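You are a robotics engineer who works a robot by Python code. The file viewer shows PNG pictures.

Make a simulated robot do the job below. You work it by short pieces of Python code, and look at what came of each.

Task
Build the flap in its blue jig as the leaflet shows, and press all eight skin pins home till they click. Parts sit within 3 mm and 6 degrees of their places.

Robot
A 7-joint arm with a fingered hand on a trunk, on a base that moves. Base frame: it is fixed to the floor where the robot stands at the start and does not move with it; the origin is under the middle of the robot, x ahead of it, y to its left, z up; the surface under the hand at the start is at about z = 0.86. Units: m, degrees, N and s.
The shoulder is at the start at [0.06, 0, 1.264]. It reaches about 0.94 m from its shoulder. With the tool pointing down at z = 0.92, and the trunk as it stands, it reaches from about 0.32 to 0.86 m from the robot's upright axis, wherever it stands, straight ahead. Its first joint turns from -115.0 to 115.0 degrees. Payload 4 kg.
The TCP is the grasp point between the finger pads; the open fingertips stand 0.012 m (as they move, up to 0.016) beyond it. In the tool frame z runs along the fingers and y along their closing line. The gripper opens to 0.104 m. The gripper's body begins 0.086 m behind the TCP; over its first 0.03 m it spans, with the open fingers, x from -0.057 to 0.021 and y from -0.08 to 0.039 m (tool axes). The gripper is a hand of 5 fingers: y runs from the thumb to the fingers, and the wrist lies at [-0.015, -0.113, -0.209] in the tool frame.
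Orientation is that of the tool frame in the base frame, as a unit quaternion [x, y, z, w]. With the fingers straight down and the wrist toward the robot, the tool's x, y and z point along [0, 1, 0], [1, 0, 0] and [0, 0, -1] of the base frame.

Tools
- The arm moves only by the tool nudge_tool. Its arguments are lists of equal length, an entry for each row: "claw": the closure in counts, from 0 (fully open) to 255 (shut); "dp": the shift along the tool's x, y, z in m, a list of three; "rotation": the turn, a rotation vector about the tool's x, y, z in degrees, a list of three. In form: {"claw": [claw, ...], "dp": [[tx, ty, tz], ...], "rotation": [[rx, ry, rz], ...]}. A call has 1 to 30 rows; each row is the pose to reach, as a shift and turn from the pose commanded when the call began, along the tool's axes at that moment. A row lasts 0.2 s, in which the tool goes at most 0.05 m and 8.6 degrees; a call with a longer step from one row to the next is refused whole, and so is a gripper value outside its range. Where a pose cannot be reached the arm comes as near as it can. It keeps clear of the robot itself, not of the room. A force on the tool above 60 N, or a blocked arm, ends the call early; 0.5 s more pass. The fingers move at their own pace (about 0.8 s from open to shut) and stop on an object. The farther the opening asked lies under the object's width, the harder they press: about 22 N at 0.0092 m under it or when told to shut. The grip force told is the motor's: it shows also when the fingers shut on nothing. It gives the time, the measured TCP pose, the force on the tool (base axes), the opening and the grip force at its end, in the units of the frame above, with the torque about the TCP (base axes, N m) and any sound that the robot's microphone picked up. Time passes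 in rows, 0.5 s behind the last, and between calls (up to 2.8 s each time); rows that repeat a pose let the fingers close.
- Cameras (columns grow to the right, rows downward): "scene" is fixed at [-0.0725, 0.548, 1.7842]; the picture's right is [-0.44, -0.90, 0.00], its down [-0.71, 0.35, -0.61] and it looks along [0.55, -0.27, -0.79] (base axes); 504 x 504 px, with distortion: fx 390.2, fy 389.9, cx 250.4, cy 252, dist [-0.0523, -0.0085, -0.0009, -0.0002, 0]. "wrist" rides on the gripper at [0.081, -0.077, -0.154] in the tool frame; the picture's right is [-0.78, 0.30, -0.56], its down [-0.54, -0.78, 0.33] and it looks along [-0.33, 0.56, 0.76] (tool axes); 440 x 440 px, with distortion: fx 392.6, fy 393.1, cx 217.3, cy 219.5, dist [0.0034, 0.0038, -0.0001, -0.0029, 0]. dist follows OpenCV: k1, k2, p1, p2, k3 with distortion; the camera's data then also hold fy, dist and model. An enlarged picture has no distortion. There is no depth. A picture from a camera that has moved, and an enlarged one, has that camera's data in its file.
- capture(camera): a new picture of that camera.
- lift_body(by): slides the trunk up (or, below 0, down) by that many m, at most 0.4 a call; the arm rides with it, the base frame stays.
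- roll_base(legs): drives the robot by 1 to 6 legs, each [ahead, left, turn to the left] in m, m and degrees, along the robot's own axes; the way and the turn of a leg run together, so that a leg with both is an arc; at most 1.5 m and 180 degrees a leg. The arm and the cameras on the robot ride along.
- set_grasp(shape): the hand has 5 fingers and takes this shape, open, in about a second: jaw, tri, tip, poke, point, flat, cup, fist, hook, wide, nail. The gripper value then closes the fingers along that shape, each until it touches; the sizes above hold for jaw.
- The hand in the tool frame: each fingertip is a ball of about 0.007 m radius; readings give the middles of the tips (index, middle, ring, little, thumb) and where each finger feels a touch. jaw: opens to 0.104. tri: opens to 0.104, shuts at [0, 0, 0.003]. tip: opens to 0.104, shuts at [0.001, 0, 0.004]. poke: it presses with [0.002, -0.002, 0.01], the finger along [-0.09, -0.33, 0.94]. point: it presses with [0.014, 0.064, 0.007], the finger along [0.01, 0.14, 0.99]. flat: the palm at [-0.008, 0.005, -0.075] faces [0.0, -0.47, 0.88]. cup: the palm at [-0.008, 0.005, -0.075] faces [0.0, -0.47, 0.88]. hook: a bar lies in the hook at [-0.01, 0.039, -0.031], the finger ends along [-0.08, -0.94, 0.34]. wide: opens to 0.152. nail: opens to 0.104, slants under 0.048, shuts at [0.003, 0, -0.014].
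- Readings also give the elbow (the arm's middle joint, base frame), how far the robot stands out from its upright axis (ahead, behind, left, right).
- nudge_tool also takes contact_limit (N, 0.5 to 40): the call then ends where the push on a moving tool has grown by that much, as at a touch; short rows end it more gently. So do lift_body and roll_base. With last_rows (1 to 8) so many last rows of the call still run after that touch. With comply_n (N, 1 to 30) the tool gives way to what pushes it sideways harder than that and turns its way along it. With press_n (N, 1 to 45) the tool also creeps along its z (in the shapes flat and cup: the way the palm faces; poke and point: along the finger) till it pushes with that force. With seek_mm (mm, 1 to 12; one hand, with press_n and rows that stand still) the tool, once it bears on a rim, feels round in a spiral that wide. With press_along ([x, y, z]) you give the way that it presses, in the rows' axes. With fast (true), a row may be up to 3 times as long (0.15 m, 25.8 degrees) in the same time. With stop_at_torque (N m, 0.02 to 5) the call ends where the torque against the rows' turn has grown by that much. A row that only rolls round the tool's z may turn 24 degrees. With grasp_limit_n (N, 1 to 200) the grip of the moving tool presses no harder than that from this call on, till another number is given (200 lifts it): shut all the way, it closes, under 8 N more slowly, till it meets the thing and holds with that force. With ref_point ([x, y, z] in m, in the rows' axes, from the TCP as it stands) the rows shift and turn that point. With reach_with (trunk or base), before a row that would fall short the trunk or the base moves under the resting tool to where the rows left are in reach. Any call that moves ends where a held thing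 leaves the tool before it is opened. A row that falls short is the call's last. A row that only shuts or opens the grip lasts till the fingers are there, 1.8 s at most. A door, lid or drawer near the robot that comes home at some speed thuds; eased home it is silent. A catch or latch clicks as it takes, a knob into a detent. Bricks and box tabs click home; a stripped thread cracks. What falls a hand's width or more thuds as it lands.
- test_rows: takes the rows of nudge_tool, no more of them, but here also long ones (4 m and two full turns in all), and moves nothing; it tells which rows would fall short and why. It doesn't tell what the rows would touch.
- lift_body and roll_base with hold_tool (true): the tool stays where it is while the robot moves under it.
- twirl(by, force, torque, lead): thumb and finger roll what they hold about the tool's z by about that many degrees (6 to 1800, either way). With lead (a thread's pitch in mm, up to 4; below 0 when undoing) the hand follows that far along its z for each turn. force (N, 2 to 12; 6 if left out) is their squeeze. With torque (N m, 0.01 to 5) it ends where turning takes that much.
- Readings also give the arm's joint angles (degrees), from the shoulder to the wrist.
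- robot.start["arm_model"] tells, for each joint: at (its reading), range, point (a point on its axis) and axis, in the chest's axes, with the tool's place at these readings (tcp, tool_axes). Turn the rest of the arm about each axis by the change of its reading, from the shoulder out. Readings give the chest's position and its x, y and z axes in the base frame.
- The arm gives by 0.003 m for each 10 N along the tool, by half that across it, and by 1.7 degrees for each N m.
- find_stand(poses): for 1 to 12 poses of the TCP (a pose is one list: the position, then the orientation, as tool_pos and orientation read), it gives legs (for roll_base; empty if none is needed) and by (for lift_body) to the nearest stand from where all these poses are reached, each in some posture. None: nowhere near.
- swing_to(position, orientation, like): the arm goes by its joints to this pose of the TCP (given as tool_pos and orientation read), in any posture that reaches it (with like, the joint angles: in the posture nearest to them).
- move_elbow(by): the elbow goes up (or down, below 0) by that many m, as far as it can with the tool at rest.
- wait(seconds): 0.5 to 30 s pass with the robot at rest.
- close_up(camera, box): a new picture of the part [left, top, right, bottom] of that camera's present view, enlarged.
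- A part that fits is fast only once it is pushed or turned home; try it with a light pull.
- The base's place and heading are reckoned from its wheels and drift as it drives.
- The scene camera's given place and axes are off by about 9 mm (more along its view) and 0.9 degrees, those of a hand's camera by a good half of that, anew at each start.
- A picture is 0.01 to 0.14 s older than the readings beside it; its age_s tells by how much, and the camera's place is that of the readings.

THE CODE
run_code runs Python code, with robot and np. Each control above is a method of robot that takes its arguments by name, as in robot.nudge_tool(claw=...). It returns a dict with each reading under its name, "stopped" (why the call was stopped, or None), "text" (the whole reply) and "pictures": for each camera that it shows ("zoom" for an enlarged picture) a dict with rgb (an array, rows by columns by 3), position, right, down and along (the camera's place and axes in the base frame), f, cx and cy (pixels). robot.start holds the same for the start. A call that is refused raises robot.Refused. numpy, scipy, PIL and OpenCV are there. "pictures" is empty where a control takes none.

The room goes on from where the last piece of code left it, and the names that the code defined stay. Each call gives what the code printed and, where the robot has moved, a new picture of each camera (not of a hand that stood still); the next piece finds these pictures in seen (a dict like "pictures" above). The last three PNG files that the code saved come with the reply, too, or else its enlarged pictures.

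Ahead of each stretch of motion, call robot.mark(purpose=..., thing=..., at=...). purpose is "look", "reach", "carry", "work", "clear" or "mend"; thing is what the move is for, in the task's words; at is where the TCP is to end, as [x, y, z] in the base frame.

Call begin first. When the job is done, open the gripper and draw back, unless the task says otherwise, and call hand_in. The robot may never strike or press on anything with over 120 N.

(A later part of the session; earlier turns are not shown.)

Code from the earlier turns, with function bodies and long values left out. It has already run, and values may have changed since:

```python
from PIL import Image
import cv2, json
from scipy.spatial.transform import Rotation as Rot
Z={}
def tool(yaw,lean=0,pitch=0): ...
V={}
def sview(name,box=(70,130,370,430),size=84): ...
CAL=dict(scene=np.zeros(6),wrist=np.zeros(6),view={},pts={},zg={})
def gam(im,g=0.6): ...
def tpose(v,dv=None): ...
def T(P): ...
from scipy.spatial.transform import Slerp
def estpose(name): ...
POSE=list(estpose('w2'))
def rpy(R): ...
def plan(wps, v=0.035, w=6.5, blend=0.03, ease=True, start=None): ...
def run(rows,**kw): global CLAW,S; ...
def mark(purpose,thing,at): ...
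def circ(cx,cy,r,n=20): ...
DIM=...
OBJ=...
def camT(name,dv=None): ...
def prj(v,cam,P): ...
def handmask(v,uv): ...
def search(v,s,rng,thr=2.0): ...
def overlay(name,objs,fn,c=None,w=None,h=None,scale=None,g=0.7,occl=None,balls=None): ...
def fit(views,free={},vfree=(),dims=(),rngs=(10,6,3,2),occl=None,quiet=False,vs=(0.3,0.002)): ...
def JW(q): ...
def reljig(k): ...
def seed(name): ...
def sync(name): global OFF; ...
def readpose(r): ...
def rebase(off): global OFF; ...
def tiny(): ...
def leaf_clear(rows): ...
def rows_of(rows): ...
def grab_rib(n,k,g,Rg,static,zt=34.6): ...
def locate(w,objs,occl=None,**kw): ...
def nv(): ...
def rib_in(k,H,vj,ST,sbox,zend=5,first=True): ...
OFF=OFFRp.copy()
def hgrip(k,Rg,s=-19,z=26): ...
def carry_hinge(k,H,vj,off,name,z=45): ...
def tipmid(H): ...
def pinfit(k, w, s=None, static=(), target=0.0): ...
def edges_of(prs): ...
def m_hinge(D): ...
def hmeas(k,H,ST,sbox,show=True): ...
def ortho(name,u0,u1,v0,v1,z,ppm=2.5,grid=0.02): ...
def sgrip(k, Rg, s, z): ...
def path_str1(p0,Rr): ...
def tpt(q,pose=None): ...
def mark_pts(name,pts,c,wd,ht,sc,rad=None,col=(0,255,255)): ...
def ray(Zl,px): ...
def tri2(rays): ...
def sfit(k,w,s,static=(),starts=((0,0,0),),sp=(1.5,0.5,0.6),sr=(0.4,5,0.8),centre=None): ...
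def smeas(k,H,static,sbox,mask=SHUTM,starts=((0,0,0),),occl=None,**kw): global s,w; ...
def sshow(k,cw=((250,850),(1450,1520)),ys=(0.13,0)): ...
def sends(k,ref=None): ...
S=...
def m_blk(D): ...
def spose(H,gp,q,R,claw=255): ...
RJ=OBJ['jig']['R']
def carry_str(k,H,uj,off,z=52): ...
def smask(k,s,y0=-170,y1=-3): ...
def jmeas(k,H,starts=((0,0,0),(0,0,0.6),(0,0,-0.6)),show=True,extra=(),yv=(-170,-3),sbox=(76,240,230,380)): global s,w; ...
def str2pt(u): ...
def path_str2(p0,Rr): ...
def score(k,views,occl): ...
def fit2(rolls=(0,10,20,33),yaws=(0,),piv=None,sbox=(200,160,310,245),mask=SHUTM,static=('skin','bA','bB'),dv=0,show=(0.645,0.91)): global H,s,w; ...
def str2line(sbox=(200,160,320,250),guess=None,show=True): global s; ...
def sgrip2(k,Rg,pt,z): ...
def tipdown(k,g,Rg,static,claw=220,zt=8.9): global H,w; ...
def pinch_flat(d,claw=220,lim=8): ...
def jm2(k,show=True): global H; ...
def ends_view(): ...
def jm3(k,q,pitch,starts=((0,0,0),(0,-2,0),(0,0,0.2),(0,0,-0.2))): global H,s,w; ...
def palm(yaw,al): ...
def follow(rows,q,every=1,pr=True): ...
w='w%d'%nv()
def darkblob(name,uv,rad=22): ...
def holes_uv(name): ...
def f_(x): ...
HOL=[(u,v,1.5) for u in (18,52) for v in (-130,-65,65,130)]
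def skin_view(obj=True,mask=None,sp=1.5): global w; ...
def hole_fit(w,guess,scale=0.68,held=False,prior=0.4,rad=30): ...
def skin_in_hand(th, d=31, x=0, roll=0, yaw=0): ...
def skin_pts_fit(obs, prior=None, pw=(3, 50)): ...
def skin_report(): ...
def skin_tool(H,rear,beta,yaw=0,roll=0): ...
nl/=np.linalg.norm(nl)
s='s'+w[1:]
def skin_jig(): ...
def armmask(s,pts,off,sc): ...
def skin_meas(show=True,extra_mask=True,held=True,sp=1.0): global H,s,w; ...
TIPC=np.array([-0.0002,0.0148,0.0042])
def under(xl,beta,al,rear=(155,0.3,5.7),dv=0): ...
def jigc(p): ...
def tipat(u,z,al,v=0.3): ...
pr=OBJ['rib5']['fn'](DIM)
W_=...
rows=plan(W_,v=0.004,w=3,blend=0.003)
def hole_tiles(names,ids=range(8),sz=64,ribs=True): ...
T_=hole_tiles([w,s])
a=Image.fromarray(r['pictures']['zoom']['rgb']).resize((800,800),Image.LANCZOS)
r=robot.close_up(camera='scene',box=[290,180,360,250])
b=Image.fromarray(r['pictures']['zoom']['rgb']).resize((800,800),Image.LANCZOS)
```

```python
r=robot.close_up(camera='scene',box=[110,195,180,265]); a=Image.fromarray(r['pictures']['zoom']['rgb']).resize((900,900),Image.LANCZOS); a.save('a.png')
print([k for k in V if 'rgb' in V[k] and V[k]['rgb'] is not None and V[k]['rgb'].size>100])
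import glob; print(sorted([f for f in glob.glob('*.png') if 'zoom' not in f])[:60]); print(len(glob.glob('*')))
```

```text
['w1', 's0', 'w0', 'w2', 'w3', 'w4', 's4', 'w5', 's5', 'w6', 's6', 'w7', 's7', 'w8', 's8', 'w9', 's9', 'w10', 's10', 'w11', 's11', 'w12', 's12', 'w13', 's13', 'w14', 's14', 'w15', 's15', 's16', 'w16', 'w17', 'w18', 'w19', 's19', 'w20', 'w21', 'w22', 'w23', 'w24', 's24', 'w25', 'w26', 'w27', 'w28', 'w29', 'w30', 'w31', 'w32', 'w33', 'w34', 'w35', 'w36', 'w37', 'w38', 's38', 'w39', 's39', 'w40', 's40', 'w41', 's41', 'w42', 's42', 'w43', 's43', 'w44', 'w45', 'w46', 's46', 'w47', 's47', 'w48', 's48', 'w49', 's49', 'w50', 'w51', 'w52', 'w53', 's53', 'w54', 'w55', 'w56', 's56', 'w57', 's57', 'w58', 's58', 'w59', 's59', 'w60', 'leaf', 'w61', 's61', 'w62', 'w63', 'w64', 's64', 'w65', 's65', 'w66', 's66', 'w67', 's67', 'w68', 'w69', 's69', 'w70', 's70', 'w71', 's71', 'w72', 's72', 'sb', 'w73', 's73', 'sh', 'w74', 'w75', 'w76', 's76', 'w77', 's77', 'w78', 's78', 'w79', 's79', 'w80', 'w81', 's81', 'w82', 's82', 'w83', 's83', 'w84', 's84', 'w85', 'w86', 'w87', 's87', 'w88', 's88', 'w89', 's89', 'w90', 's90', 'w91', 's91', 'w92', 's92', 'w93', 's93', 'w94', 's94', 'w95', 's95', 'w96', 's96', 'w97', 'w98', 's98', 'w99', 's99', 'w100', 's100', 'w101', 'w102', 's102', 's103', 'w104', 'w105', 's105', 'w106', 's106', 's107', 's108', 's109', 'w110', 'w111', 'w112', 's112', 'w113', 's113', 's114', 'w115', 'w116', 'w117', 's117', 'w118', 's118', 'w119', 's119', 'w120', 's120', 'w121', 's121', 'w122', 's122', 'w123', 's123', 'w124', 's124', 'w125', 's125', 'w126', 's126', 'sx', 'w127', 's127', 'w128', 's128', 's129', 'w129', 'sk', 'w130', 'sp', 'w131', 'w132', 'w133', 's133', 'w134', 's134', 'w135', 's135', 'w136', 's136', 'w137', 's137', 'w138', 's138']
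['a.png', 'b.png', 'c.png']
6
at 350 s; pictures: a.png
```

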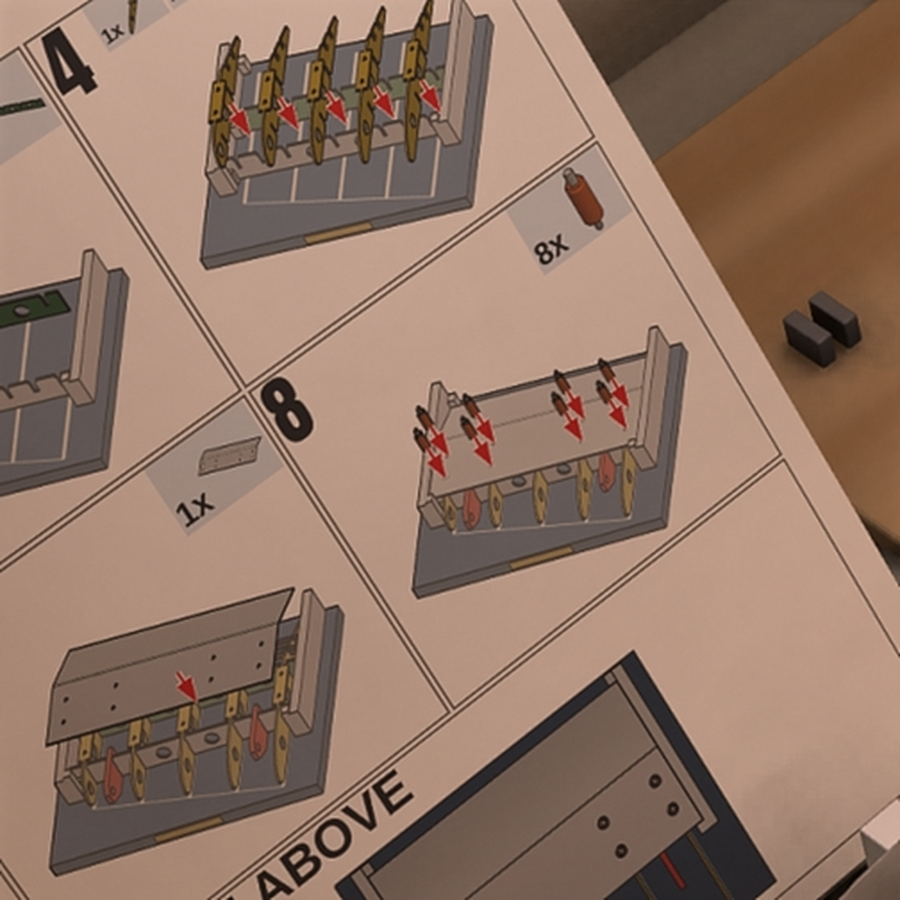

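```python
sview('sx',(110,195,180,265),size=70); V['sx']['mask']=[]
overlay('sx',[],None,None,None,None,900/V['sx']['rgb'].shape[1]); o,d=ray(Z['last'],(583,198)); X=o+d*(nl@([0.7696,0,0.862]-o))/(nl@d); print(X)
c=[]
for nm in V:
    if nm[0]!='w' and nm!='leaf': continue
    try:
        if V[nm]['cam']!='wrist': continue
        uv,dd=prj(V[nm],camT(nm),X[None]); h_,w_=V[nm]['rgb'].shape[:2]
        if dd[0]>0 and 40<uv[0,0]<w_-40 and 40<uv[0,1]<h_-40 and not handmask(V[nm],uv)[0]: c.append((V[nm]['f']/dd[0]*abs(nl@(camT(nm)[0]-X))/np.linalg.norm(camT(nm)[0]-X),nm))
    except Exception as e: pass
c.sort(reverse=True); print(c[:8])
up=np.array([0.141,0,0.272]); up/=np.linalg.norm(up); ims=[]
for _,nm in c[:4]:
    A,B2_=np.meshgrid(np.linspace(0.025,-0.025,500),np.linspace(0.025,-0.025,500)); P=X+A[...,None]*np.array([0,1,0])+B2_[...,None]*up
    uv=prj(V[nm],camT(nm),P.reshape(-1,3))[0].reshape(500,500,2).astype(np.float32); ims.append(gam(cv2.remap(V[nm]['rgb'],uv[...,0],uv[...,1],cv2.INTER_CUBIC),0.6))
if ims: Image.fromarray(np.hstack(ims[:3])).save('a.png')
else: tiny()
```

```text
[0.8535 0.1144 1.0239]
[]
at 350 s; pictures: a.png
```

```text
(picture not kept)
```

```python
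mark('work','skin',tipat(99,35.5,90)[0])
W_=[tipat(-26,63,57)+(214,0.012),tipat(45,66,76)+(214,),tipat(98,52,90)+(214,),tipat(104,39.5,90)+(214,0.008)]
rows=plan(W_,v=0.022,w=6,blend=0.02); print(len(rows),leaf_clear(rows)); 
for p,R,_ in rows: print(jigc(p+R@TIPC),jigc(p+R@np.array([-0.009,0.0325,-0.0045])),jigc(p+R@np.array([0,-0.0157,0.003])))
follow(rows,np.array(S['joint angles']),4); tx=robot.test_rows(**rows_of(rows))['text']; print(tx[:60])
if tx.startswith('every row is in reach') and leaf_clear(rows)>0.02: r=run(rows)
```

```text
11 0.04
[-28.3  -0.3  52.3] [-47.7   8.5  49.1] [-4.2 -0.5 71.1]
[-23.1   0.2  62. ] [-42.7   9.   59.7] [ 1.9  0.  79.5]
[-5.2  0.3 63.8] [-24.9   9.1  63.3] [21.3  0.1 78.9]
[14.5  0.3 64.6] [-5.1  9.1 66. ] [42.3  0.1 77.2]
[34.4  0.3 65.5] [14.9  9.1 68.7] [63.2  0.1 75.5]
[53.9  0.3 63.6] [34.8  9.1 68.6] [83.5  0.1 70.9]
[72.9  0.3 58.5] [54.4  9.1 65.2] [103.1   0.1  63.2]
[91.8  0.3 53.5] [73.9  9.1 61.7] [122.3   0.1  55.5]
[100.3   0.3  47.3] [82.6  9.1 56. ] [130.8   0.1  48.5]
[102.9   0.3  41.9] [85.2  9.1 50.6] [133.4   0.1  43.1]
[104.    0.3  39.5] [86.3  9.1 48.2] [134.5   0.1  40.7]
0 [0.559 0.302 0.945] [ -21.   51.   33.   88.  -31.   52. -116.] 0.0 0.0 elbow [0.41 0.07 1.4 ] wrist [0.53 0.32 1.18]
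4 [0.625 0.303 0.954] [ -17.   67.   38.   56.  -22.   81. -134.] 0.0 0.0 elbow [0.47 0.07 1.32] wrist [0.67 0.32 1.19]
8 [0.693 0.303 0.931] [ -27.   90.   18.    6.    0.  112. -149.] 13.9 5.1 elbow [0.47 0.14 1.18] wrist [0.78 0.3  1.15]
10 [0.696 0.303 0.924] [ -26.   92.   50.    5.  -31.  112. -148.] 16.4 5.3 elbow [0.47 0.13 1.17] wrist [0.78 0.3  1.14]
would fall short: row 8, 9, 10, 11 (row 8: the arm is stretc
at 350 s; pictures: scene, wrist
```

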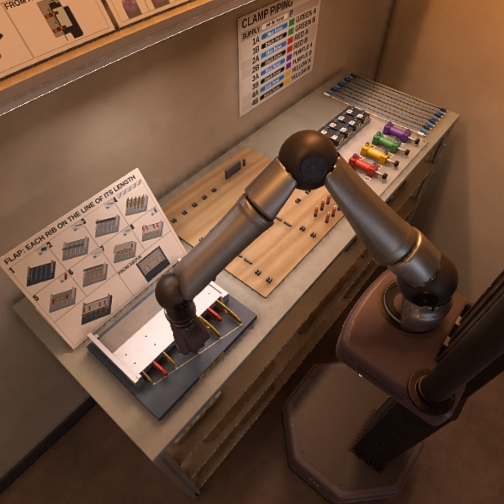

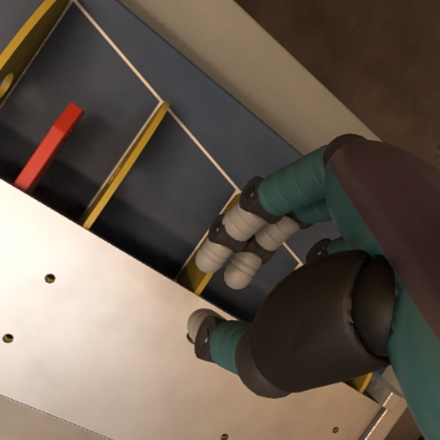

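```python
MT=np.array([-0.0087,0.0155,0.0038]); Rd=RJ@tool(-90)
def midat(u,z,v=0): return JW((u,v,z))-Rd@MT
sl_=Slerp([0,1],Rot.from_matrix(np.array([POSE[1],Rd])))
mark('work','skin',midat(92,39))
W_=[(JW((-10,2,80)),sl_(0.12).as_matrix(),214,0.012),(JW((95,13,66)),sl_(0.88).as_matrix(),214),(midat(99,43),Rd,214,0.009)]
rows=plan(W_,v=0.022,w=7,blend=0.025); print(len(rows),leaf_clear(rows))
HP=[((-0.009,0.0325,-0.0045),0.009),((-0.009,0.0155,0.004),0.007),((0.009,0.0155,0.004),0.007),((0,-0.0157,0.003),0.009),((-0.008,0.0415,-0.0315),0.01)]
print([round(float(min(jigc(p+R@np.array(c))[2]-rad*1000 for c,rad in HP)),0) for p,R,_ in rows])
follow(rows,np.array(S['joint angles']),4); tx=robot.test_rows(**rows_of(rows))['text']; print(tx[:60])
if tx.startswith('every row is in reach') and leaf_clear(rows)>0.02: r=run(rows)
```

```text
17 0.075
[39.0, 50.0, 56.0, 56.0, 56.0, 56.0, 56.0, 56.0, 56.0, 55.0, 54.0, 54.0, 54.0, 50.0, 43.0, 37.0, 35.0]
0 [0.56  0.303 0.945] [ -21.   51.   33.   88.  -33.   52. -118.] 0.0 0.0 elbow [0.41 0.07 1.4 ] wrist [0.53 0.32 1.18]
4 [0.591 0.307 0.957] [ -21.   58.   37.   74.  -35.   71. -144.] 0.0 0.0 elbow [0.44 0.08 1.37] wrist [0.58 0.35 1.19]
8 [0.63  0.311 0.952] [ -22.   70.   46.   56.  -49.   92. -169.] 0.0 0.0 elbow [0.47 0.1  1.3 ] wrist [0.63 0.38 1.18]
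12 [0.668 0.315 0.947] [ -14.   85.   78.   61.  -90.  107. -169.] 34.5 17.3 elbow [0.5  0.06 1.21] wrist [0.59 0.39 1.16]
16 [0.685 0.318 0.927] [ -16.   81.   66.   68.  -90.   99. -169.] 51.3 28.8 elbow [0.49 0.07 1.24] wrist [0.56 0.4  1.12]
would fall short: row 11, 12, 13, 14, 15, 16, 17 (row 11: jo
at 350 s; pictures: scene, wrist
```

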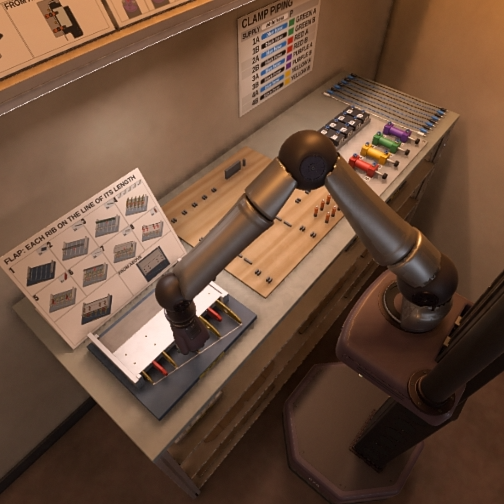

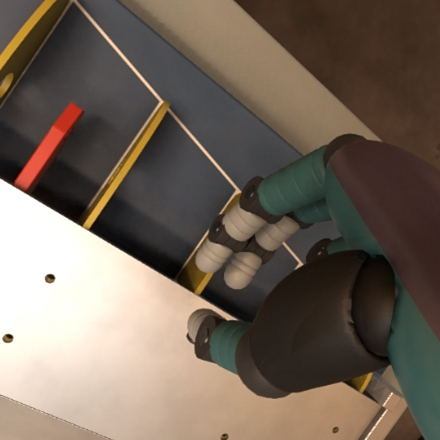

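```python
MT=np.array([0.0085,0.0150,0.0038]); Rd=RJ@tool(90)
def midat(u,z,v=0): return JW((u,v,z))-Rd@MT
sl_=Slerp([0,1],Rot.from_matrix(np.array([POSE[1],Rd])))
mark('work','skin',midat(92,39))
W_=[(JW((-10,0,80)),sl_(0.12).as_matrix(),214,0.012),(JW((95,-13,66)),sl_(0.88).as_matrix(),214),(midat(99,43),Rd,214,0.009)]
rows=plan(W_,v=0.022,w=7,blend=0.025); print(len(rows),leaf_clear(rows))
print([round(float(min(jigc(p+R@np.array(c))[2]-rad*1000 for c,rad in HP)),0) for p,R,_ in rows]); print([jigc(p)[0] for p,R,_ in rows])
follow(rows,np.array(S['joint angles']),4); tx=robot.test_rows(**rows_of(rows))['text']; print(tx[:60])
if tx.startswith('every row is in reach') and leaf_clear(rows)>0.02: r=run(rows)
```

```text
17 0.08
[40.0, 51.0, 57.0, 58.0, 58.0, 58.0, 57.0, 56.0, 56.0, 55.0, 55.0, 54.0, 54.0, 50.0, 43.0, 37.0, 35.0]
[np.float64(-17.7), np.float64(-12.7), np.float64(-5.6), np.float64(4.0), np.float64(13.6), np.float64(23.2), np.float64(32.8), np.float64(42.4), np.float64(52.1), np.float64(61.7), np.float64(71.3), np.float64(80.9), np.float64(90.5), np.float64(97.5), np.float64(102.1), np.float64(105.9), np.float64(107.5)]
0 [0.56  0.302 0.945] [ -21.   51.   33.   89.  -31.   50. -114.] 0.0 0.0 elbow [0.41 0.07 1.4 ] wrist [0.53 0.32 1.18]
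4 [0.591 0.3   0.957] [ -14.   53.   35.   81.  -19.   52. -106.] 0.0 0.0 elbow [0.43 0.05 1.39] wrist [0.59 0.29 1.2 ]
8 [0.63  0.295 0.952] [ -9.  58.  35.  74.  -9.  51. -97.] 0.0 0.0 elbow [0.45 0.02 1.37] wrist [0.65 0.24 1.18]
12 [0.668 0.291 0.947] [ -4.  62.  36.  69.   1.  46. -86.] 0.0 0.0 elbow [ 0.47 -0.    1.34] wrist [0.69 0.2  1.17]
16 [0.685 0.288 0.927] [ -1.  66.  36.  69.   6.  40. -80.] 0.0 0.0 elbow [ 0.48 -0.02  1.33] wrist [0.7  0.17 1.14]
every row is in reach
fingertips at the last pose, as now be
t 354.0 | stopped: None | read-est mm [1.6 0.6 0.3] deg [-0.29  0.27 -0.15] | at [0.6851 0.288  0.9267] | F [-0.3  0.  -0.9] M [0.01 0.   0.  ] | open 0.017 grip 0.0
    fingertips: [[0.0075, 0.0143, 0.004], [-0.0087, 0.0155, 0.0038], [-0.0249, -0.0072, -0.0548], [-0.0359, -0.0081, -0.0616], [-0.0002, -0.0157, 0.0031]] | joint angles: [-1.6, 65.7, 35.5, 67.7, 5.5, 41.3, -79.1] | joints allow a turn about the tool's z of: [200.0, -60.0]
at 354 s; pictures: scene, wrist
```

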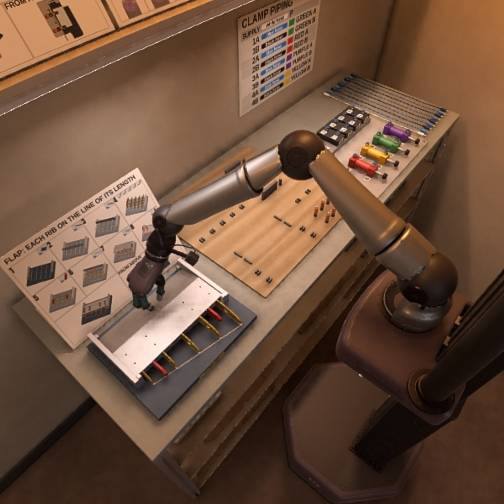

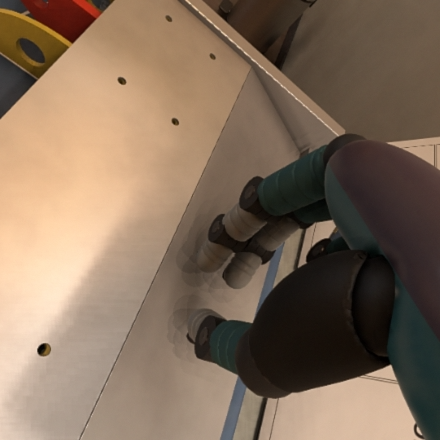

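```python
def scene_skin(name,show=False,mask=()):
    sview(name,(76,250,260,420)); V[name]['mask']=list(mask); uv=holes_uv(name); b=[darkblob(name,uv[k],10) for k in range(8)]
    return np.array([x if x is not None else [np.nan]*2 for x in b])
B0=scene_skin('sA'); print((B0-holes_uv('sA')).round(1).tolist())
p0,Rt=POSE[0].copy(),POSE[1].copy()
rows=[(p0,Rt,214)]*5+[(p0+RJ@np.array([-d,0,0])/1000,Rt,214) for d in (1.5,3,4.5,6,7.5,9)]
r=run(rows,press_n=6)
B1=scene_skin('sB'); print((B1-B0).round(1).tolist())
def px2mm(name,d):
    o=OBJ['skin']; out=[]
    for k,h in enumerate(HOL):
        P=o['p']+o['R']@np.array(h)/1000; J=(prj(V[name],camT(name),np.array([P+RJ[:,0]*0.001,P+RJ[:,1]*0.001]))[0]-prj(V[name],camT(name),P[None])[0]).T; out.append(np.linalg.solve(J,d[k]))
    return np.array(out)
print('shift mm',px2mm('sB',B1-B0).round(2).tolist()); tiny()
```

```text
[[0.8, 1.1], [0.8, 0.6], [0.6, -0.1], [0.5, -0.7], [0.8, 1.1], [0.8, 0.6], [0.7, -0.3], [0.5, -0.7]]
t 356.9 | stopped: None | read-est mm [0. 0. 0.] deg [0. 0. 0.] | at [0.68   0.2881 0.9229] | F [7.  0.1 7.5] M [ 0.09  0.06 -0.08] | open 0.0165 grip 0.0
    fingertips: [[0.0084, 0.0138, 0.0042], [-0.0087, 0.0155, 0.0038], [-0.0249, -0.0072, -0.0548], [-0.0359, -0.0081, -0.0616], [-0.0002, -0.0157, 0.0031]] | touch: [[0.0139, 0.0143, 0.0114], -, -, -, -] | joint angles: [-1.0, 65.4, 36.0, 69.8, 5.7, 39.2, -79.5] | joints allow a turn about the tool's z of: [200.0, -70.0]
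[[3.0, 2.1], [2.9, 2.0], [3.0, 2.0], [3.0, 2.4], [2.8, 1.7], [2.9, 1.8], [2.9, 1.9], [3.0, 2.1]]
shift mm [[-1.79, -0.07], [-1.7, -0.13], [-1.65, -0.21], [-1.7, -0.14], [-1.63, -0.19], [-1.68, -0.18], [-1.6, -0.19], [-1.65, -0.21]]
at 357 s; pictures: scene, wrist, a.png
```

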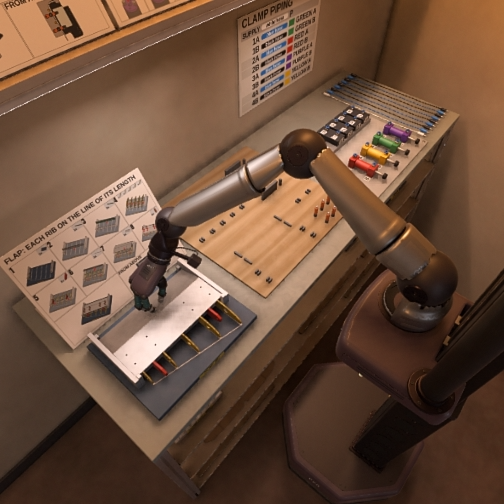

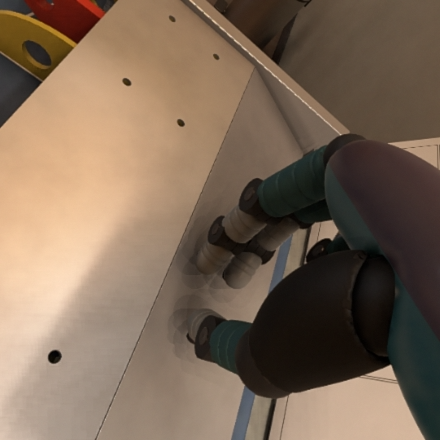

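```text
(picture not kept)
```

```python
OBJ['skin']['p']=JW((-0.6,0.35,36)); OBJ['skin']['R']=RJ.copy(); s='sB'
V[s]['mask']=[[(0,0),(1,0),(1,1)]]
obs=[(s,HOL[k],B1[k]) for k in range(8)]; skin_pts_fit(obs,pw=(300,1000)); reljig('skin')
skin_view(); uvw=holes_uv(w); print(uvw.round(0).tolist())
obs=hole_fit(w,{k:g for k,g in {1:(55,357),2:(127,82),3:(172,19),6:(181,123),7:(216,57)}.items()},scale=0.25,rad=40); sync(w); print(OFF,rpy(POSE[1]@readpose(S)[1].T))
T_=hole_tiles([w]); T2=hole_tiles([s]); 
while len(T_)%5: T_.append(np.zeros_like(T_[0]))
Image.fromarray(np.hstack(T_)).save('a.png'); Image.fromarray(np.hstack([t[:256] for t in T2]).reshape(256,2,1024,3).transpose(1,0,2,3).reshape(512,1024,3)).save('b.png')
```

```text
res [-0.1  0.   0.1  0.1  0.1 -0.   0.  -0.1  0.   0.1  0.   0.1 -0.  -0.  -0.2 -0.  -0.2 -0.   0.2 -0.1 -0.3  0. ]
skin rel jig [-0.72  0.09 36.03] [-0.03 -0.    0.04]
[[-856.0, 2204.0], [-146.0, 1226.0], [518.0, 313.0], [699.0, 63.0], [-278.0, 2332.0], [229.0, 1401.0], [731.0, 478.0], [874.0, 215.0]]
res [-19.6  -9.7  49.2  26.3 -33.  -16.3  41.6  15.4 -36.9 -14.7  12.3  -9.4 -17.8]
[-0.0238 -0.0067 -0.003 ] [  4.1399  -7.8596 -10.2798]
at 357 s; pictures: b.png
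```

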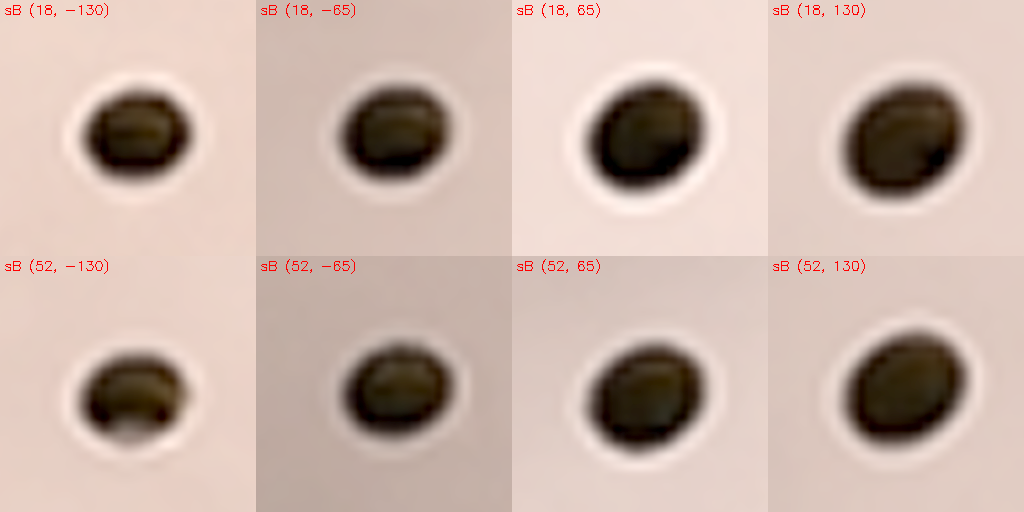

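```python
OFF=np.array([-0.0027,0.0004,-0.0026]); POSE[:]=readpose(S); seed(w)
obs=hole_fit(w,{5:(55,357),2:(127,82),3:(172,19),6:(181,123),7:(216,57)},scale=0.25,rad=40); fit({w:['skin']},vfree=[w],rngs=(3,2),vs=(0.6,0.005),occl=['jig']); sync(w); print(OFF,rpy(POSE[1]@readpose(S)[1].T))
T_=hole_tiles([w]); Image.fromarray(np.hstack(T_)).save('a.png')
```

```text
res [ 0.  -0.  -0.  -0.   0.1 -0.1 -0.1  0.1 -0.   0.   0.1  0.4 -0.2]
w139/skin 652/655 0.06
w139 corr [-2.7  1.9 -1.8] [ 0.15  0.17 -0.13] sd [0.04 0.08 0.11]
[-0.0027  0.0019 -0.0018] [ 0.2527  0.1663 -0.2403]
at 357 s; pictures: a.png
```

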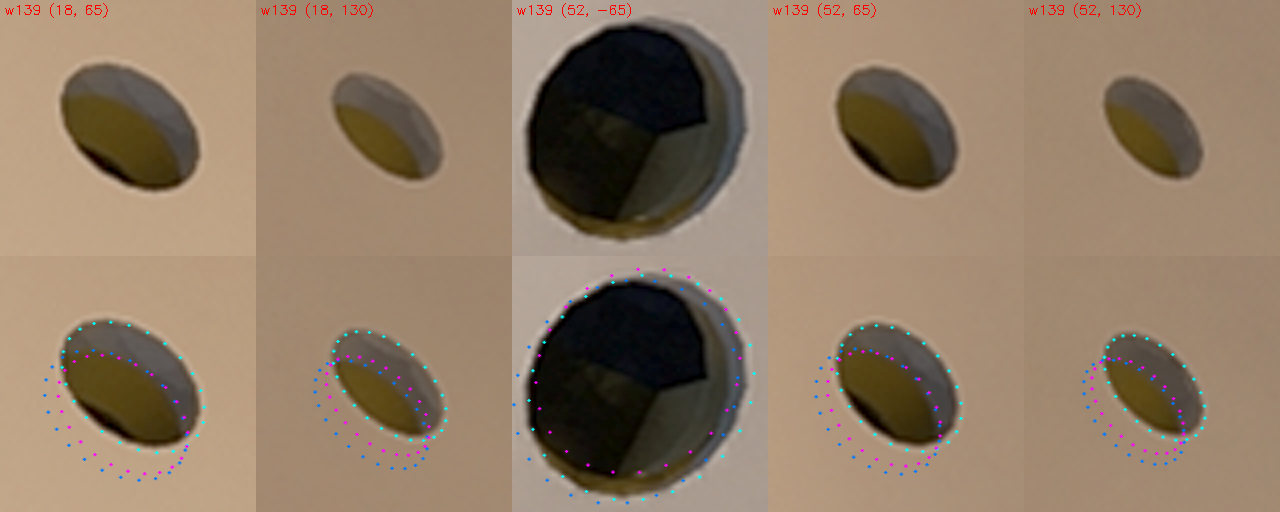

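```python
PINS={k:T(CAL['pts'][k]) for k in ['p%d'%i for i in range(1,9)]}
OFFS=OFF.copy(); p0=POSE[0].copy(); rebase(np.array([0.002,0,-0.003])); p0=POSE[0].copy()
GP=np.array([0,0.0017,0.0035])   # where the pin's axis lies between the three tips
Rp=tool(0); ph=np.r_[PINS['p1'][:2],0.932]-Rp@GP
mark('reach','first skin pin',np.r_[ph[:2],0.903])
sl_=Slerp([0,1],Rot.from_matrix(np.array([POSE[1],Rp])))
rows=plan([(p0+[0.001,-0.004,0.045],sl_(0.01).as_matrix(),212,0.018),((0.575,-0.26,0.975),sl_(0.96).as_matrix(),204),(ph,Rp,204,0.02)],v=0.042,w=7,blend=0.05)
print(len(rows),leaf_clear(rows),[round(float(r_[0][2]),3) for r_ in rows]); follow(rows,np.array(S['joint angles']),5)
tx=robot.test_rows(**rows_of(rows))['text']; print(tx[:60])
if tx.startswith('every row is in reach') and leaf_clear(rows)>0.02: r=run(rows)
```

```text
20 0.083 [0.932, 0.95, 0.965, 0.968, 0.969, 0.969, 0.97, 0.971, 0.971, 0.972, 0.972, 0.973, 0.973, 0.974, 0.974, 0.974, 0.965, 0.951, 0.94, 0.936]
0 [0.685 0.287 0.932] [ -1.  65.  36.  70.   6.  40. -79.] 0.0 0.0 elbow [ 0.48 -0.02  1.33] wrist [0.7  0.17 1.14]
5 [0.661 0.161 0.969] [ 17.  50.  37.  93.  13.  27. -76.] 0.0 0.0 elbow [ 0.42 -0.1   1.4 ] wrist [0.64 0.05 1.18]
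10 [ 0.619 -0.044  0.972] [ 48.  42.  41. 112.  21.  14. -78.] 0.0 0.0 elbow [ 0.32 -0.2   1.44] wrist [ 0.54 -0.13  1.18]
15 [ 0.577 -0.248  0.974] [ 68.  40.  37. 111.  27.  10. -75.] 0.0 0.0 elbow [ 0.24 -0.23  1.45] wrist [ 0.47 -0.27  1.18]
19 [ 0.561 -0.299  0.936] [ 73.  48.  36. 108.  26.   7. -78.] 0.0 0.0 elbow [ 0.23 -0.27  1.42] wrist [ 0.45 -0.31  1.14]
every row is in reach
fingertips at the last pose, as now be
t 362.3 | stopped: None | read-est mm [ 3.5 -1.4  2.2] deg [-0.89  0.12  0.7 ] | at [ 0.5613 -0.2994  0.9355] | F [ 0.4 -0.8 -0.5] M [0.   0.01 0.02] | open 0.0211 grip 0.2
    fingertips: [[0.009, 0.0166, 0.0045], [-0.0103, 0.017, 0.0045], [-0.0249, -0.0072, -0.0548], [-0.0359, -0.0081, -0.0616], [-0.0001, -0.0184, 0.003]] | joint angles: [72.3, 46.6, 35.4, 108.0, 25.6, 7.5, -78.0] | joints allow a turn about the tool's z of: [360.0, -170.0]
at 362 s; pictures: scene, wrist
```

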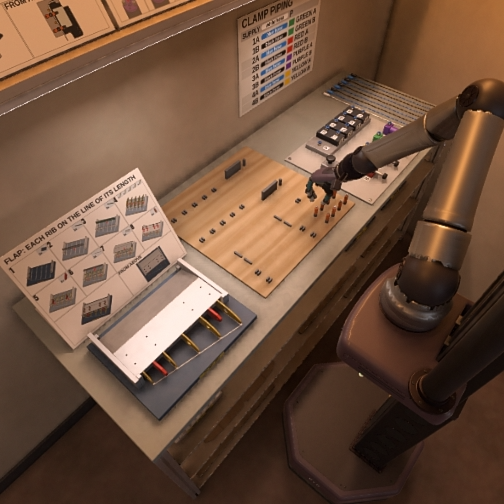

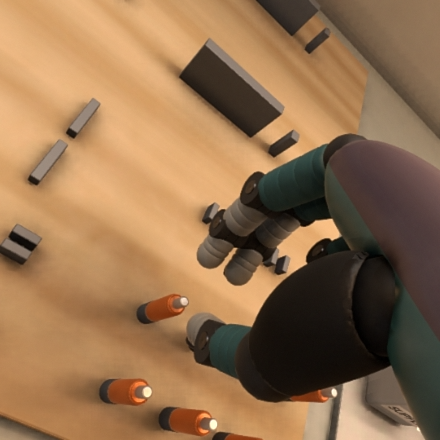

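```python
PD=dict(rb=5.5,hb=26.,rp=2.5,hp=34.,rs=5.7,hs=12.,rt=1.9,ht=9.)
def pin_pts(cam,P,A,D,parts,n=7):
    # returns 3D points and tangents of the visible outline; P is the middle of the body's underside
    c=cam[0]-P; c=c-A*(c@A); L=np.linalg.norm(c); e1=c/L; e2=np.cross(A,e1); X=[]; Tn=[]
    def side(r,h0,h1,m):
        r=r/1000; ca=r/L; sa=np.sqrt(1-ca*ca)
        for sg in (1,-1):
            for h in np.linspace(h0,h1,m): X.append(P+A*h/1000+r*(ca*e1+sg*sa*e2)); Tn.append(A)
    def arc(r,h,a0,a1,m):
        for a in np.radians(np.linspace(a0,a1,m)): X.append(P+A*h/1000+r/1000*(np.cos(a)*e1+np.sin(a)*e2)); Tn.append(-np.sin(a)*e1+np.cos(a)*e2)
    if 'b' in parts: side(D['rb'],2,D['hb']-2.5,2*n)
    if 'p' in parts: arc(D['rp'],D['hp'],100,260,n+2); side(D['rp'],D['hb']+1.5,D['hp']-1,4)
    if 'u' in parts: arc(D['rb'],0,-70,70,2*n)
    if 's' in parts: arc(D['rs'],-D['hs'],-70,70,2*n); side(D['rs'],-D['hs']+1.5,-1.5,n)
    if 't' in parts: side(D['rt'],-D['ht']+2,-1,n)
    return np.array(X),np.array(Tn)
def pin_uv(view,P,A,D,parts):
    cam=camT(view); X,Tn=pin_pts(cam,P,A,D,parts); uv=prj(V[view],cam,X)[0]; d=prj(V[view],cam,X+1e-4*Tn)[0]-uv; d/=np.linalg.norm(d,axis=1)[:,None]
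    return dict(uv=uv,d=d,n=np.c_[-d[:,1],d[:,0]])
def gfit(items,x0,sig,apply,rngs=(12,8,5,3,2),quiet=False):
    # items(): list of (view, samples); apply(x) sets the parameters
    x=np.array(x0,float); sig=np.array(sig,float)
    for rng in rngs:
        apply(x); M=[]
        for view,sm in items():
            v=V[view]; h_,w_=v['rgb'].shape[:2]; uv=sm['uv']; off,wt=search(v,sm,rng if v['cam']=='wrist' else max(1.5,rng*0.45),1.5)
            wt=wt*((uv[:,0]>12)&(uv[:,1]>12)&(uv[:,0]<w_-12)&(uv[:,1]<h_-12)&~handmask(v,uv)); M.append((uv+off[:,None]*sm['n'],sm['n'],wt))
        def res(x): apply(x); return np.concatenate([((sm['uv']-m[0])*m[1]).sum(1) for (_,sm),m in zip(items(),M)])
        W_=np.concatenate([m[2] for m in M]); sc=max(0.7,rng/4)
        for it in range(3):
            r0=res(x); J=np.array([(res(x+1e-5*e)-r0)/1e-5 for e in np.eye(len(x))]).T if it==0 else J
            ww=W_**2/(1+(r0/sc)**2)/4.; Hh=J.T@(J*ww[:,None])+np.diag(1/sig**2); x=x-np.linalg.solve(Hh,J.T@(ww*r0)+(x-x0)/sig**2)
    r0=res(x); g=W_>0
    if not quiet: print('gfit inliers %d/%d med %.2f'%((abs(r0[g])<1.5).sum(),g.sum(),np.median(abs(r0[g]))))
    return x,np.sqrt(np.diag(np.linalg.inv(Hh)))
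ZA=np.array([0,0,1.])
def pinbase(k): return PINS[k]-ZA*PD['hp']/1000
def draw_pins(view,lst,c,wd,ht,sc,g=0.75):
    im=overlay(view,[],None,c,wd,ht,sc,g=g); off=Z['last']['off']
    for P,A,parts in lst:
        for p in pin_uv(view,P,A,PD,parts)['uv']*sc+off: cv2.circle(im,tuple(np.round(p*16).astype(int).tolist()),18,(0,255,255),-1,cv2.LINE_AA,4)
    return im
POSE[:]=readpose(S); skin_view(); s='s'+w[1:]; sview(s,(285,160,365,240),size=40); V[s]['mask']=[]
L_=[(pinbase(k),ZA,'bpus') for k in PINS]
Image.fromarray(np.hstack([draw_pins(w,L_,(800,1420),1100,680,0.9),draw_pins(s,L_,(0.54,-0.35,0.9),260,306,2)])).save('a.png')
```

```text
at 362 s; pictures: a.png
```

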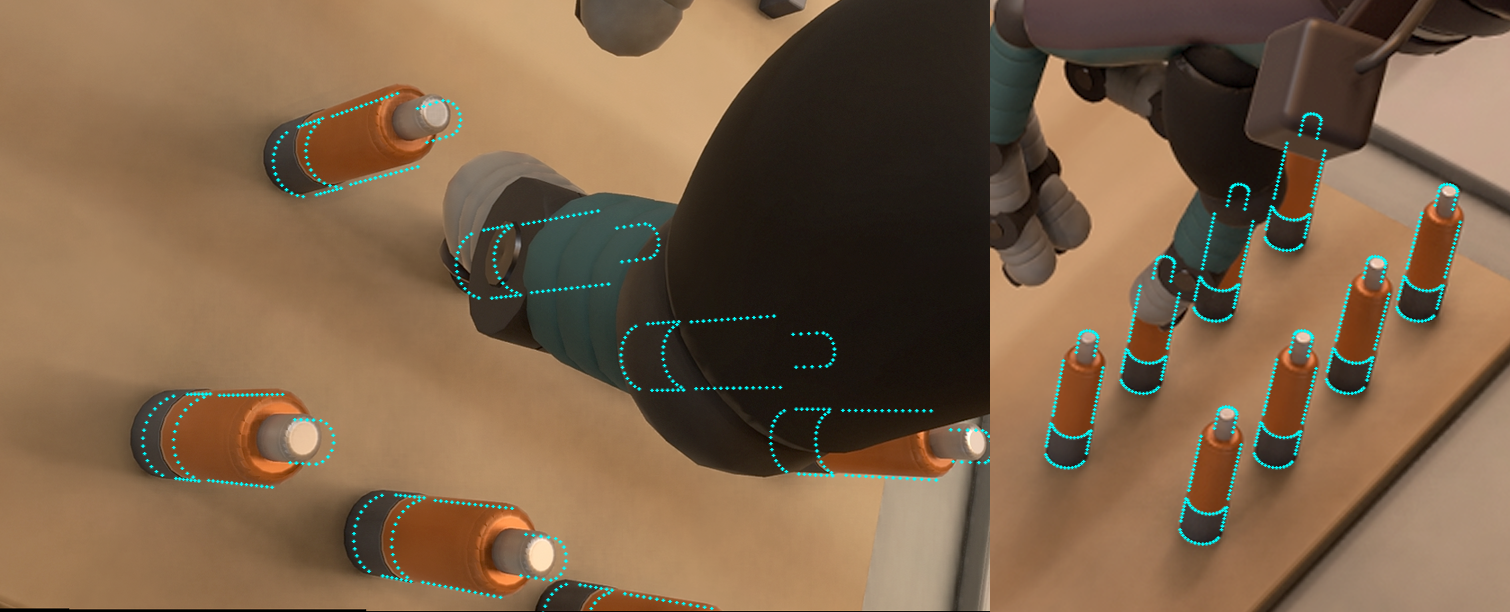

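```python
BASE={k:pinbase(k) for k in PINS}
def loc_pins(w,pins,socks=(),dims=(),s=None,spins=(),rngs=(18,12,8,5,3,2)):
    v0=CAL['view'][w].copy(); D0=dict(PD)
    def apply(x):
        CAL['view'][w]=x[:6].copy()
        for i,d in enumerate(dims): PD[d]=D0[d]+x[6+i]*1000
    def items():
        return [(w,pin_uv(w,BASE[k],ZA,PD,'bpus')) for k in pins]+[(w,pin_uv(w,BASE[k],ZA,PD,'s')) for k in socks]+[(s,pin_uv(s,BASE[k],ZA,PD,'bpus')) for k in spins]
    x,sd=gfit(items,np.r_[v0,np.zeros(len(dims))],np.r_[np.radians([0.4]*3),[0.003]*3,[0.001]*len(dims)],apply,rngs); apply(x)
    print('tool vs plan',((estpose(w)[0]-POSE[0])*1000).round(2),rpy(estpose(w)[1]@POSE[1].T).round(2),'sd',(sd[3:6]*1000).round(2),{d:round(float(PD[d]),2) for d in dims})
loc_pins(w,['p1','p5','p6','p7','p4'],dims=['rb','rp','hp','rs','hs'],s=s,spins=['p1','p5','p6','p7','p8'])
print('off',estpose(w)[0]-T(tpose(V[w])[0]))
L_=[(BASE[k],ZA,'bpus') for k in PINS]
Image.fromarray(np.hstack([draw_pins(w,L_,(800,1420),1100,680,0.9),draw_pins(s,L_,(0.54,-0.35,0.9),260,306,2)])).save('a.png')
tips=np.array([tpt(q,estpose(w)) for q in S['fingertips']]); Image.fromarray(mark_pts(s,tips,(0.56,-0.3,0.93),200,200,4,rad=0.007)).save('b.png')
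```

```text
gfit inliers 710/719 med 0.40
tool vs plan [ 0.24 -1.9  -0.29] [ 0.05 -0.06 -0.11] sd [0.14 0.11 0.22] {'rb': 5.73, 'rp': 2.78, 'hp': 32.98, 'rs': 5.96, 'hs': 11.82}
off [ 0.0025 -0.0023 -0.003 ]
at 362 s; pictures: a.png, b.png
```

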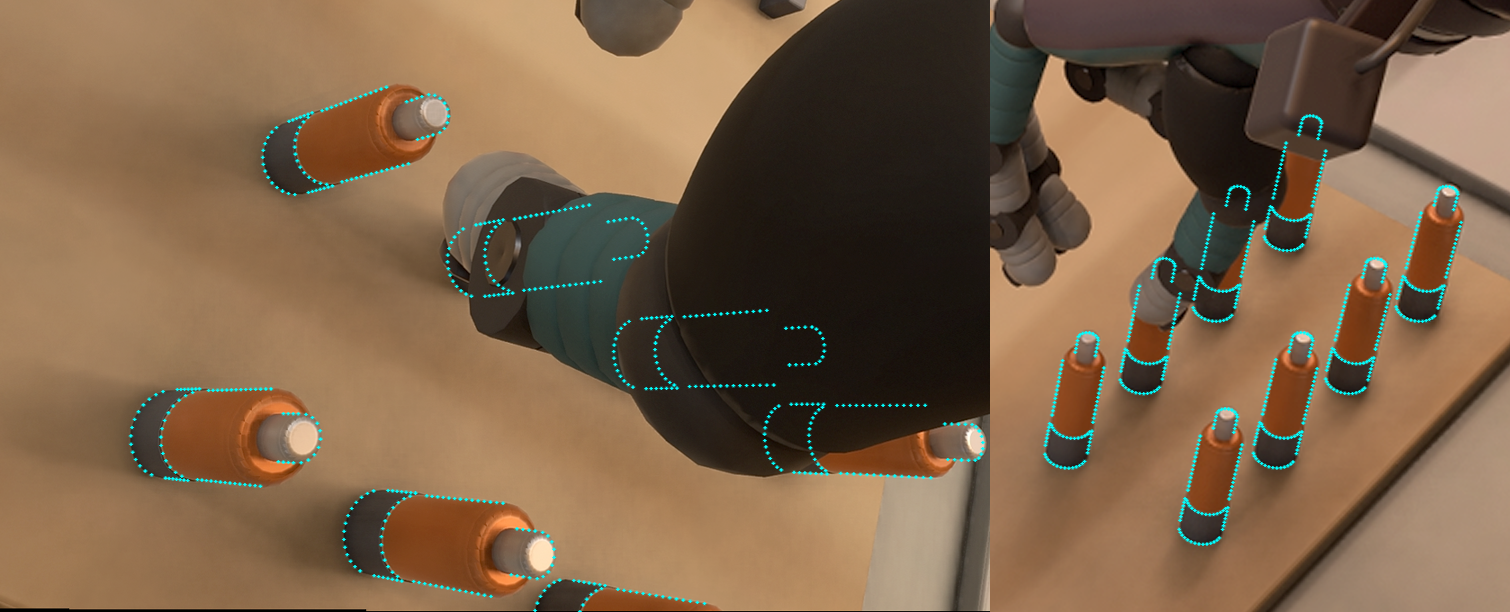

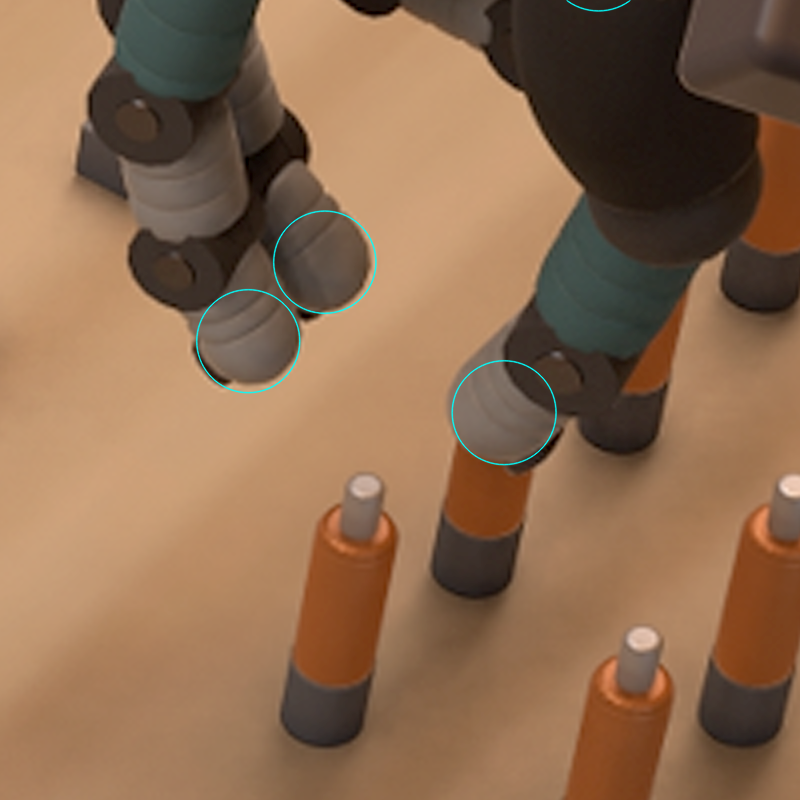

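```python
sync(w); OFFP=OFF.copy()
GP=np.array([-0.0003,0.0017,0.0035]); HG=0.016
def pin_grip(k,R=None): R=tool(0) if R is None else R; return BASE[k]+ZA*HG-R@GP,R
pg,Rp=pin_grip('p1')
rows=plan([(pg+[0,0,0.018],Rp,204),(pg,Rp,204,0.008)],v=0.012,blend=0.008); print(len(rows))
r=run(rows)
skin_view(); loc_pins(w,['p1','p5','p6','p7'],rngs=(14,8,5,3,2))
s='s'+w[1:]; sview(s,(285,160,365,240),size=40); V[s]['mask']=[]
L_=[(BASE[k],ZA,'bpus') for k in PINS]
Image.fromarray(np.hstack([draw_pins(w,L_,(800,1350),1100,820,0.9),draw_pins(s,L_,(0.55,-0.32,0.9),180,246,3)])).save('a.png')
```

```text
6
t 364.0 | stopped: None | read-est mm [ 0.6 -0.6 -0. ] deg [-0.03  0.26  0.22] | at [ 0.5613 -0.2991  0.8981] | F [ 0.3 -0.1 -0.2] M [-0.02  0.02  0.  ] | open 0.0211 grip 0.1
    fingertips: [[0.009, 0.0166, 0.0045], [-0.0103, 0.017, 0.0045], [-0.0249, -0.0072, -0.0548], [-0.0359, -0.0081, -0.0616], [-0.0001, -0.0184, 0.003]] | joint angles: [74.0, 53.8, 37.0, 107.8, 23.6, 2.6, -80.1] | joints allow a turn about the tool's z of: [360.0, -170.0]
gfit inliers 230/236 med 0.30
tool vs plan [-0.34  0.87 -0.86] [-0.02  0.06  0.14] sd [0.07 0.05 0.15] {}
at 364 s; pictures: scene, wrist, a.png
```

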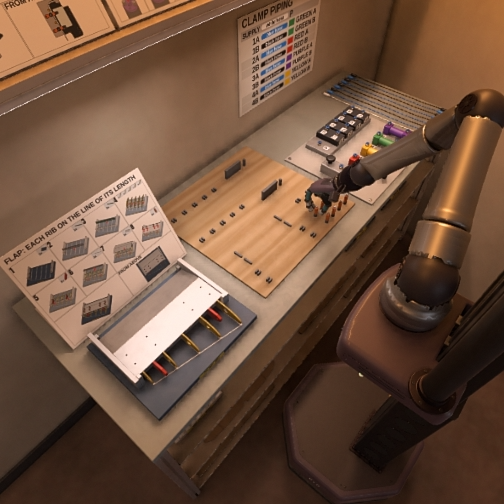

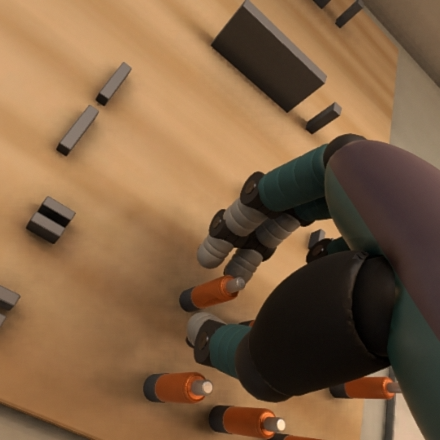

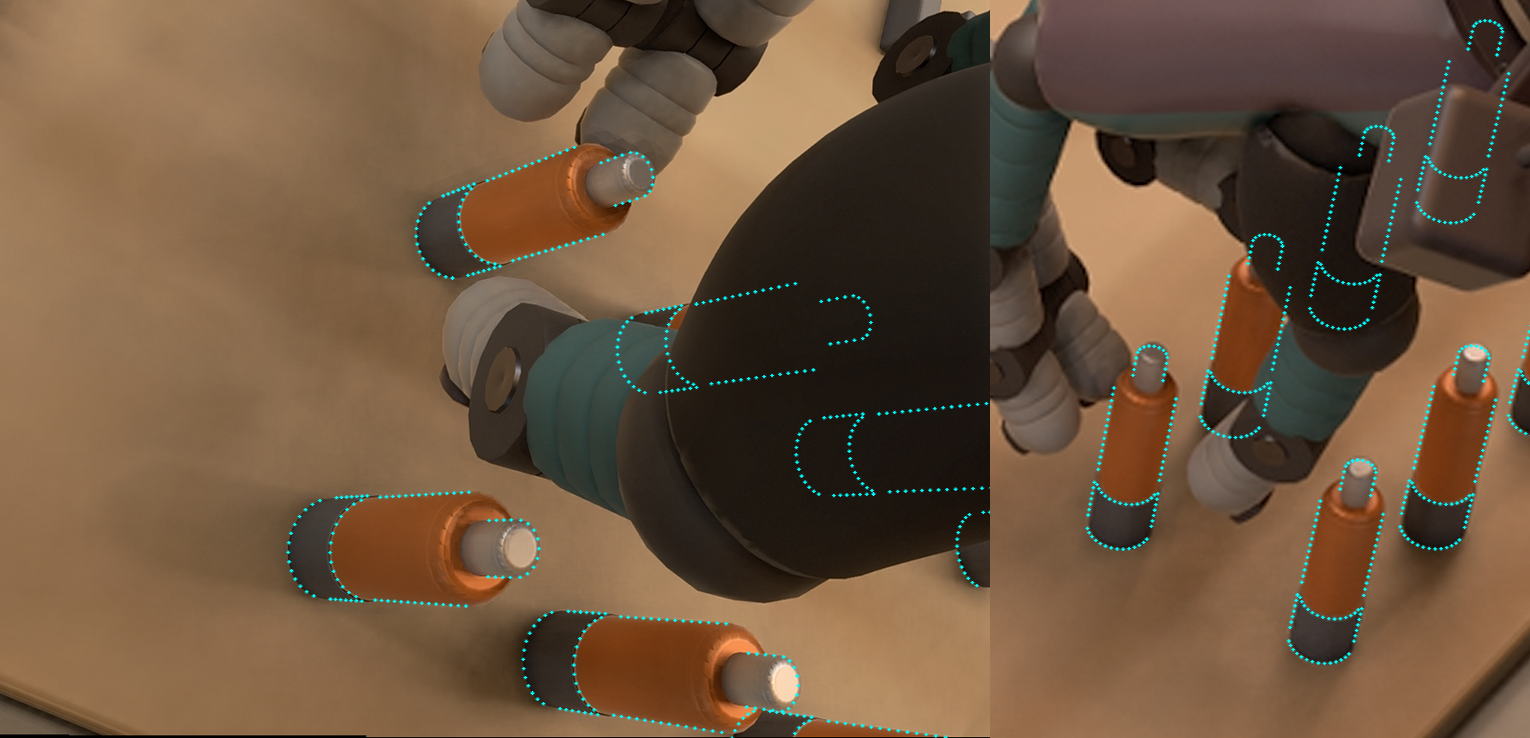

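```python
sync(w); OFFP2=OFF.copy()
r=run([(pg,Rp,204),(pg,Rp,255)],grasp_limit_n=10)
mark('carry','first skin pin',JW((17.3,130,60)))
rows=[(pg+[0,0,d/1000],Rp,255) for d in (3,9,17,27,38,46)]
r=run(rows)
skin_view(mask=[]); s='s'+w[1:]; sview(s,(285,160,365,240),size=40); V[s]['mask']=[]
L_=[(BASE['p1']+[0,0,0.046],ZA,'bput')]
Image.fromarray(np.hstack([draw_pins(w,L_,(830,1160),450,400,2),draw_pins(s,L_,(0.563,-0.3,0.935),130,160,5)])).save('a.png')
```

```text
t 365.4 | stopped: None | read-est mm [-0.5 -0.8 -0. ] deg [ 0.32 -0.07 -0.13] | at [ 0.5613 -0.2991  0.8981] | F [-0.3 -1.1 -0.1] M [0.02 0.01 0.  ] | open 0.0066 grip 6.7
    fingertips: [[0.009, 0.0064, 0.003], [-0.009, 0.0082, 0.0038], [-0.0259, -0.0066, -0.0561], [-0.0357, -0.0072, -0.0632], [-0.0001, -0.0116, 0.0025]] | touch: [[0.0045, 0.0047, 0.0027], [-0.0059, 0.0063, 0.0039], -, -, [-0.0014, -0.0045, 0.003]] | joint angles: [74.3, 53.9, 37.2, 107.8, 23.7, 2.6, -80.0] | joints allow a turn about the tool's z of: [360.0, -170.0]
t 367.2 | stopped: None | read-est mm [-0.6  0.1 -1.1] deg [ 0.32 -0.07 -0.13] | at [ 0.5613 -0.2991  0.9441] | F [ 0.4 -0.5 -0.2] M [-0.02  0.01 -0.01] | open 0.0037 grip 7.6
    fingertips: [[0.0086, 0.0049, 0.003], [-0.009, 0.0082, 0.0038], [-0.0254, -0.005, -0.0644], [-0.0367, -0.006, -0.0715], [0.0004, -0.0102, 0.0033]] | touch: [[0.0028, 0.0042, 0.0047], [-0.0052, 0.0063, 0.0042], -, -, [-0.0012, -0.0034, 0.0024]] | joint angles: [73.4, 45.7, 36.4, 108.8, 25.1, 8.1, -76.3] | joints allow a turn about the tool's z of: [360.0, -170.0]
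at 367 s; pictures: scene, wrist, a.png
```

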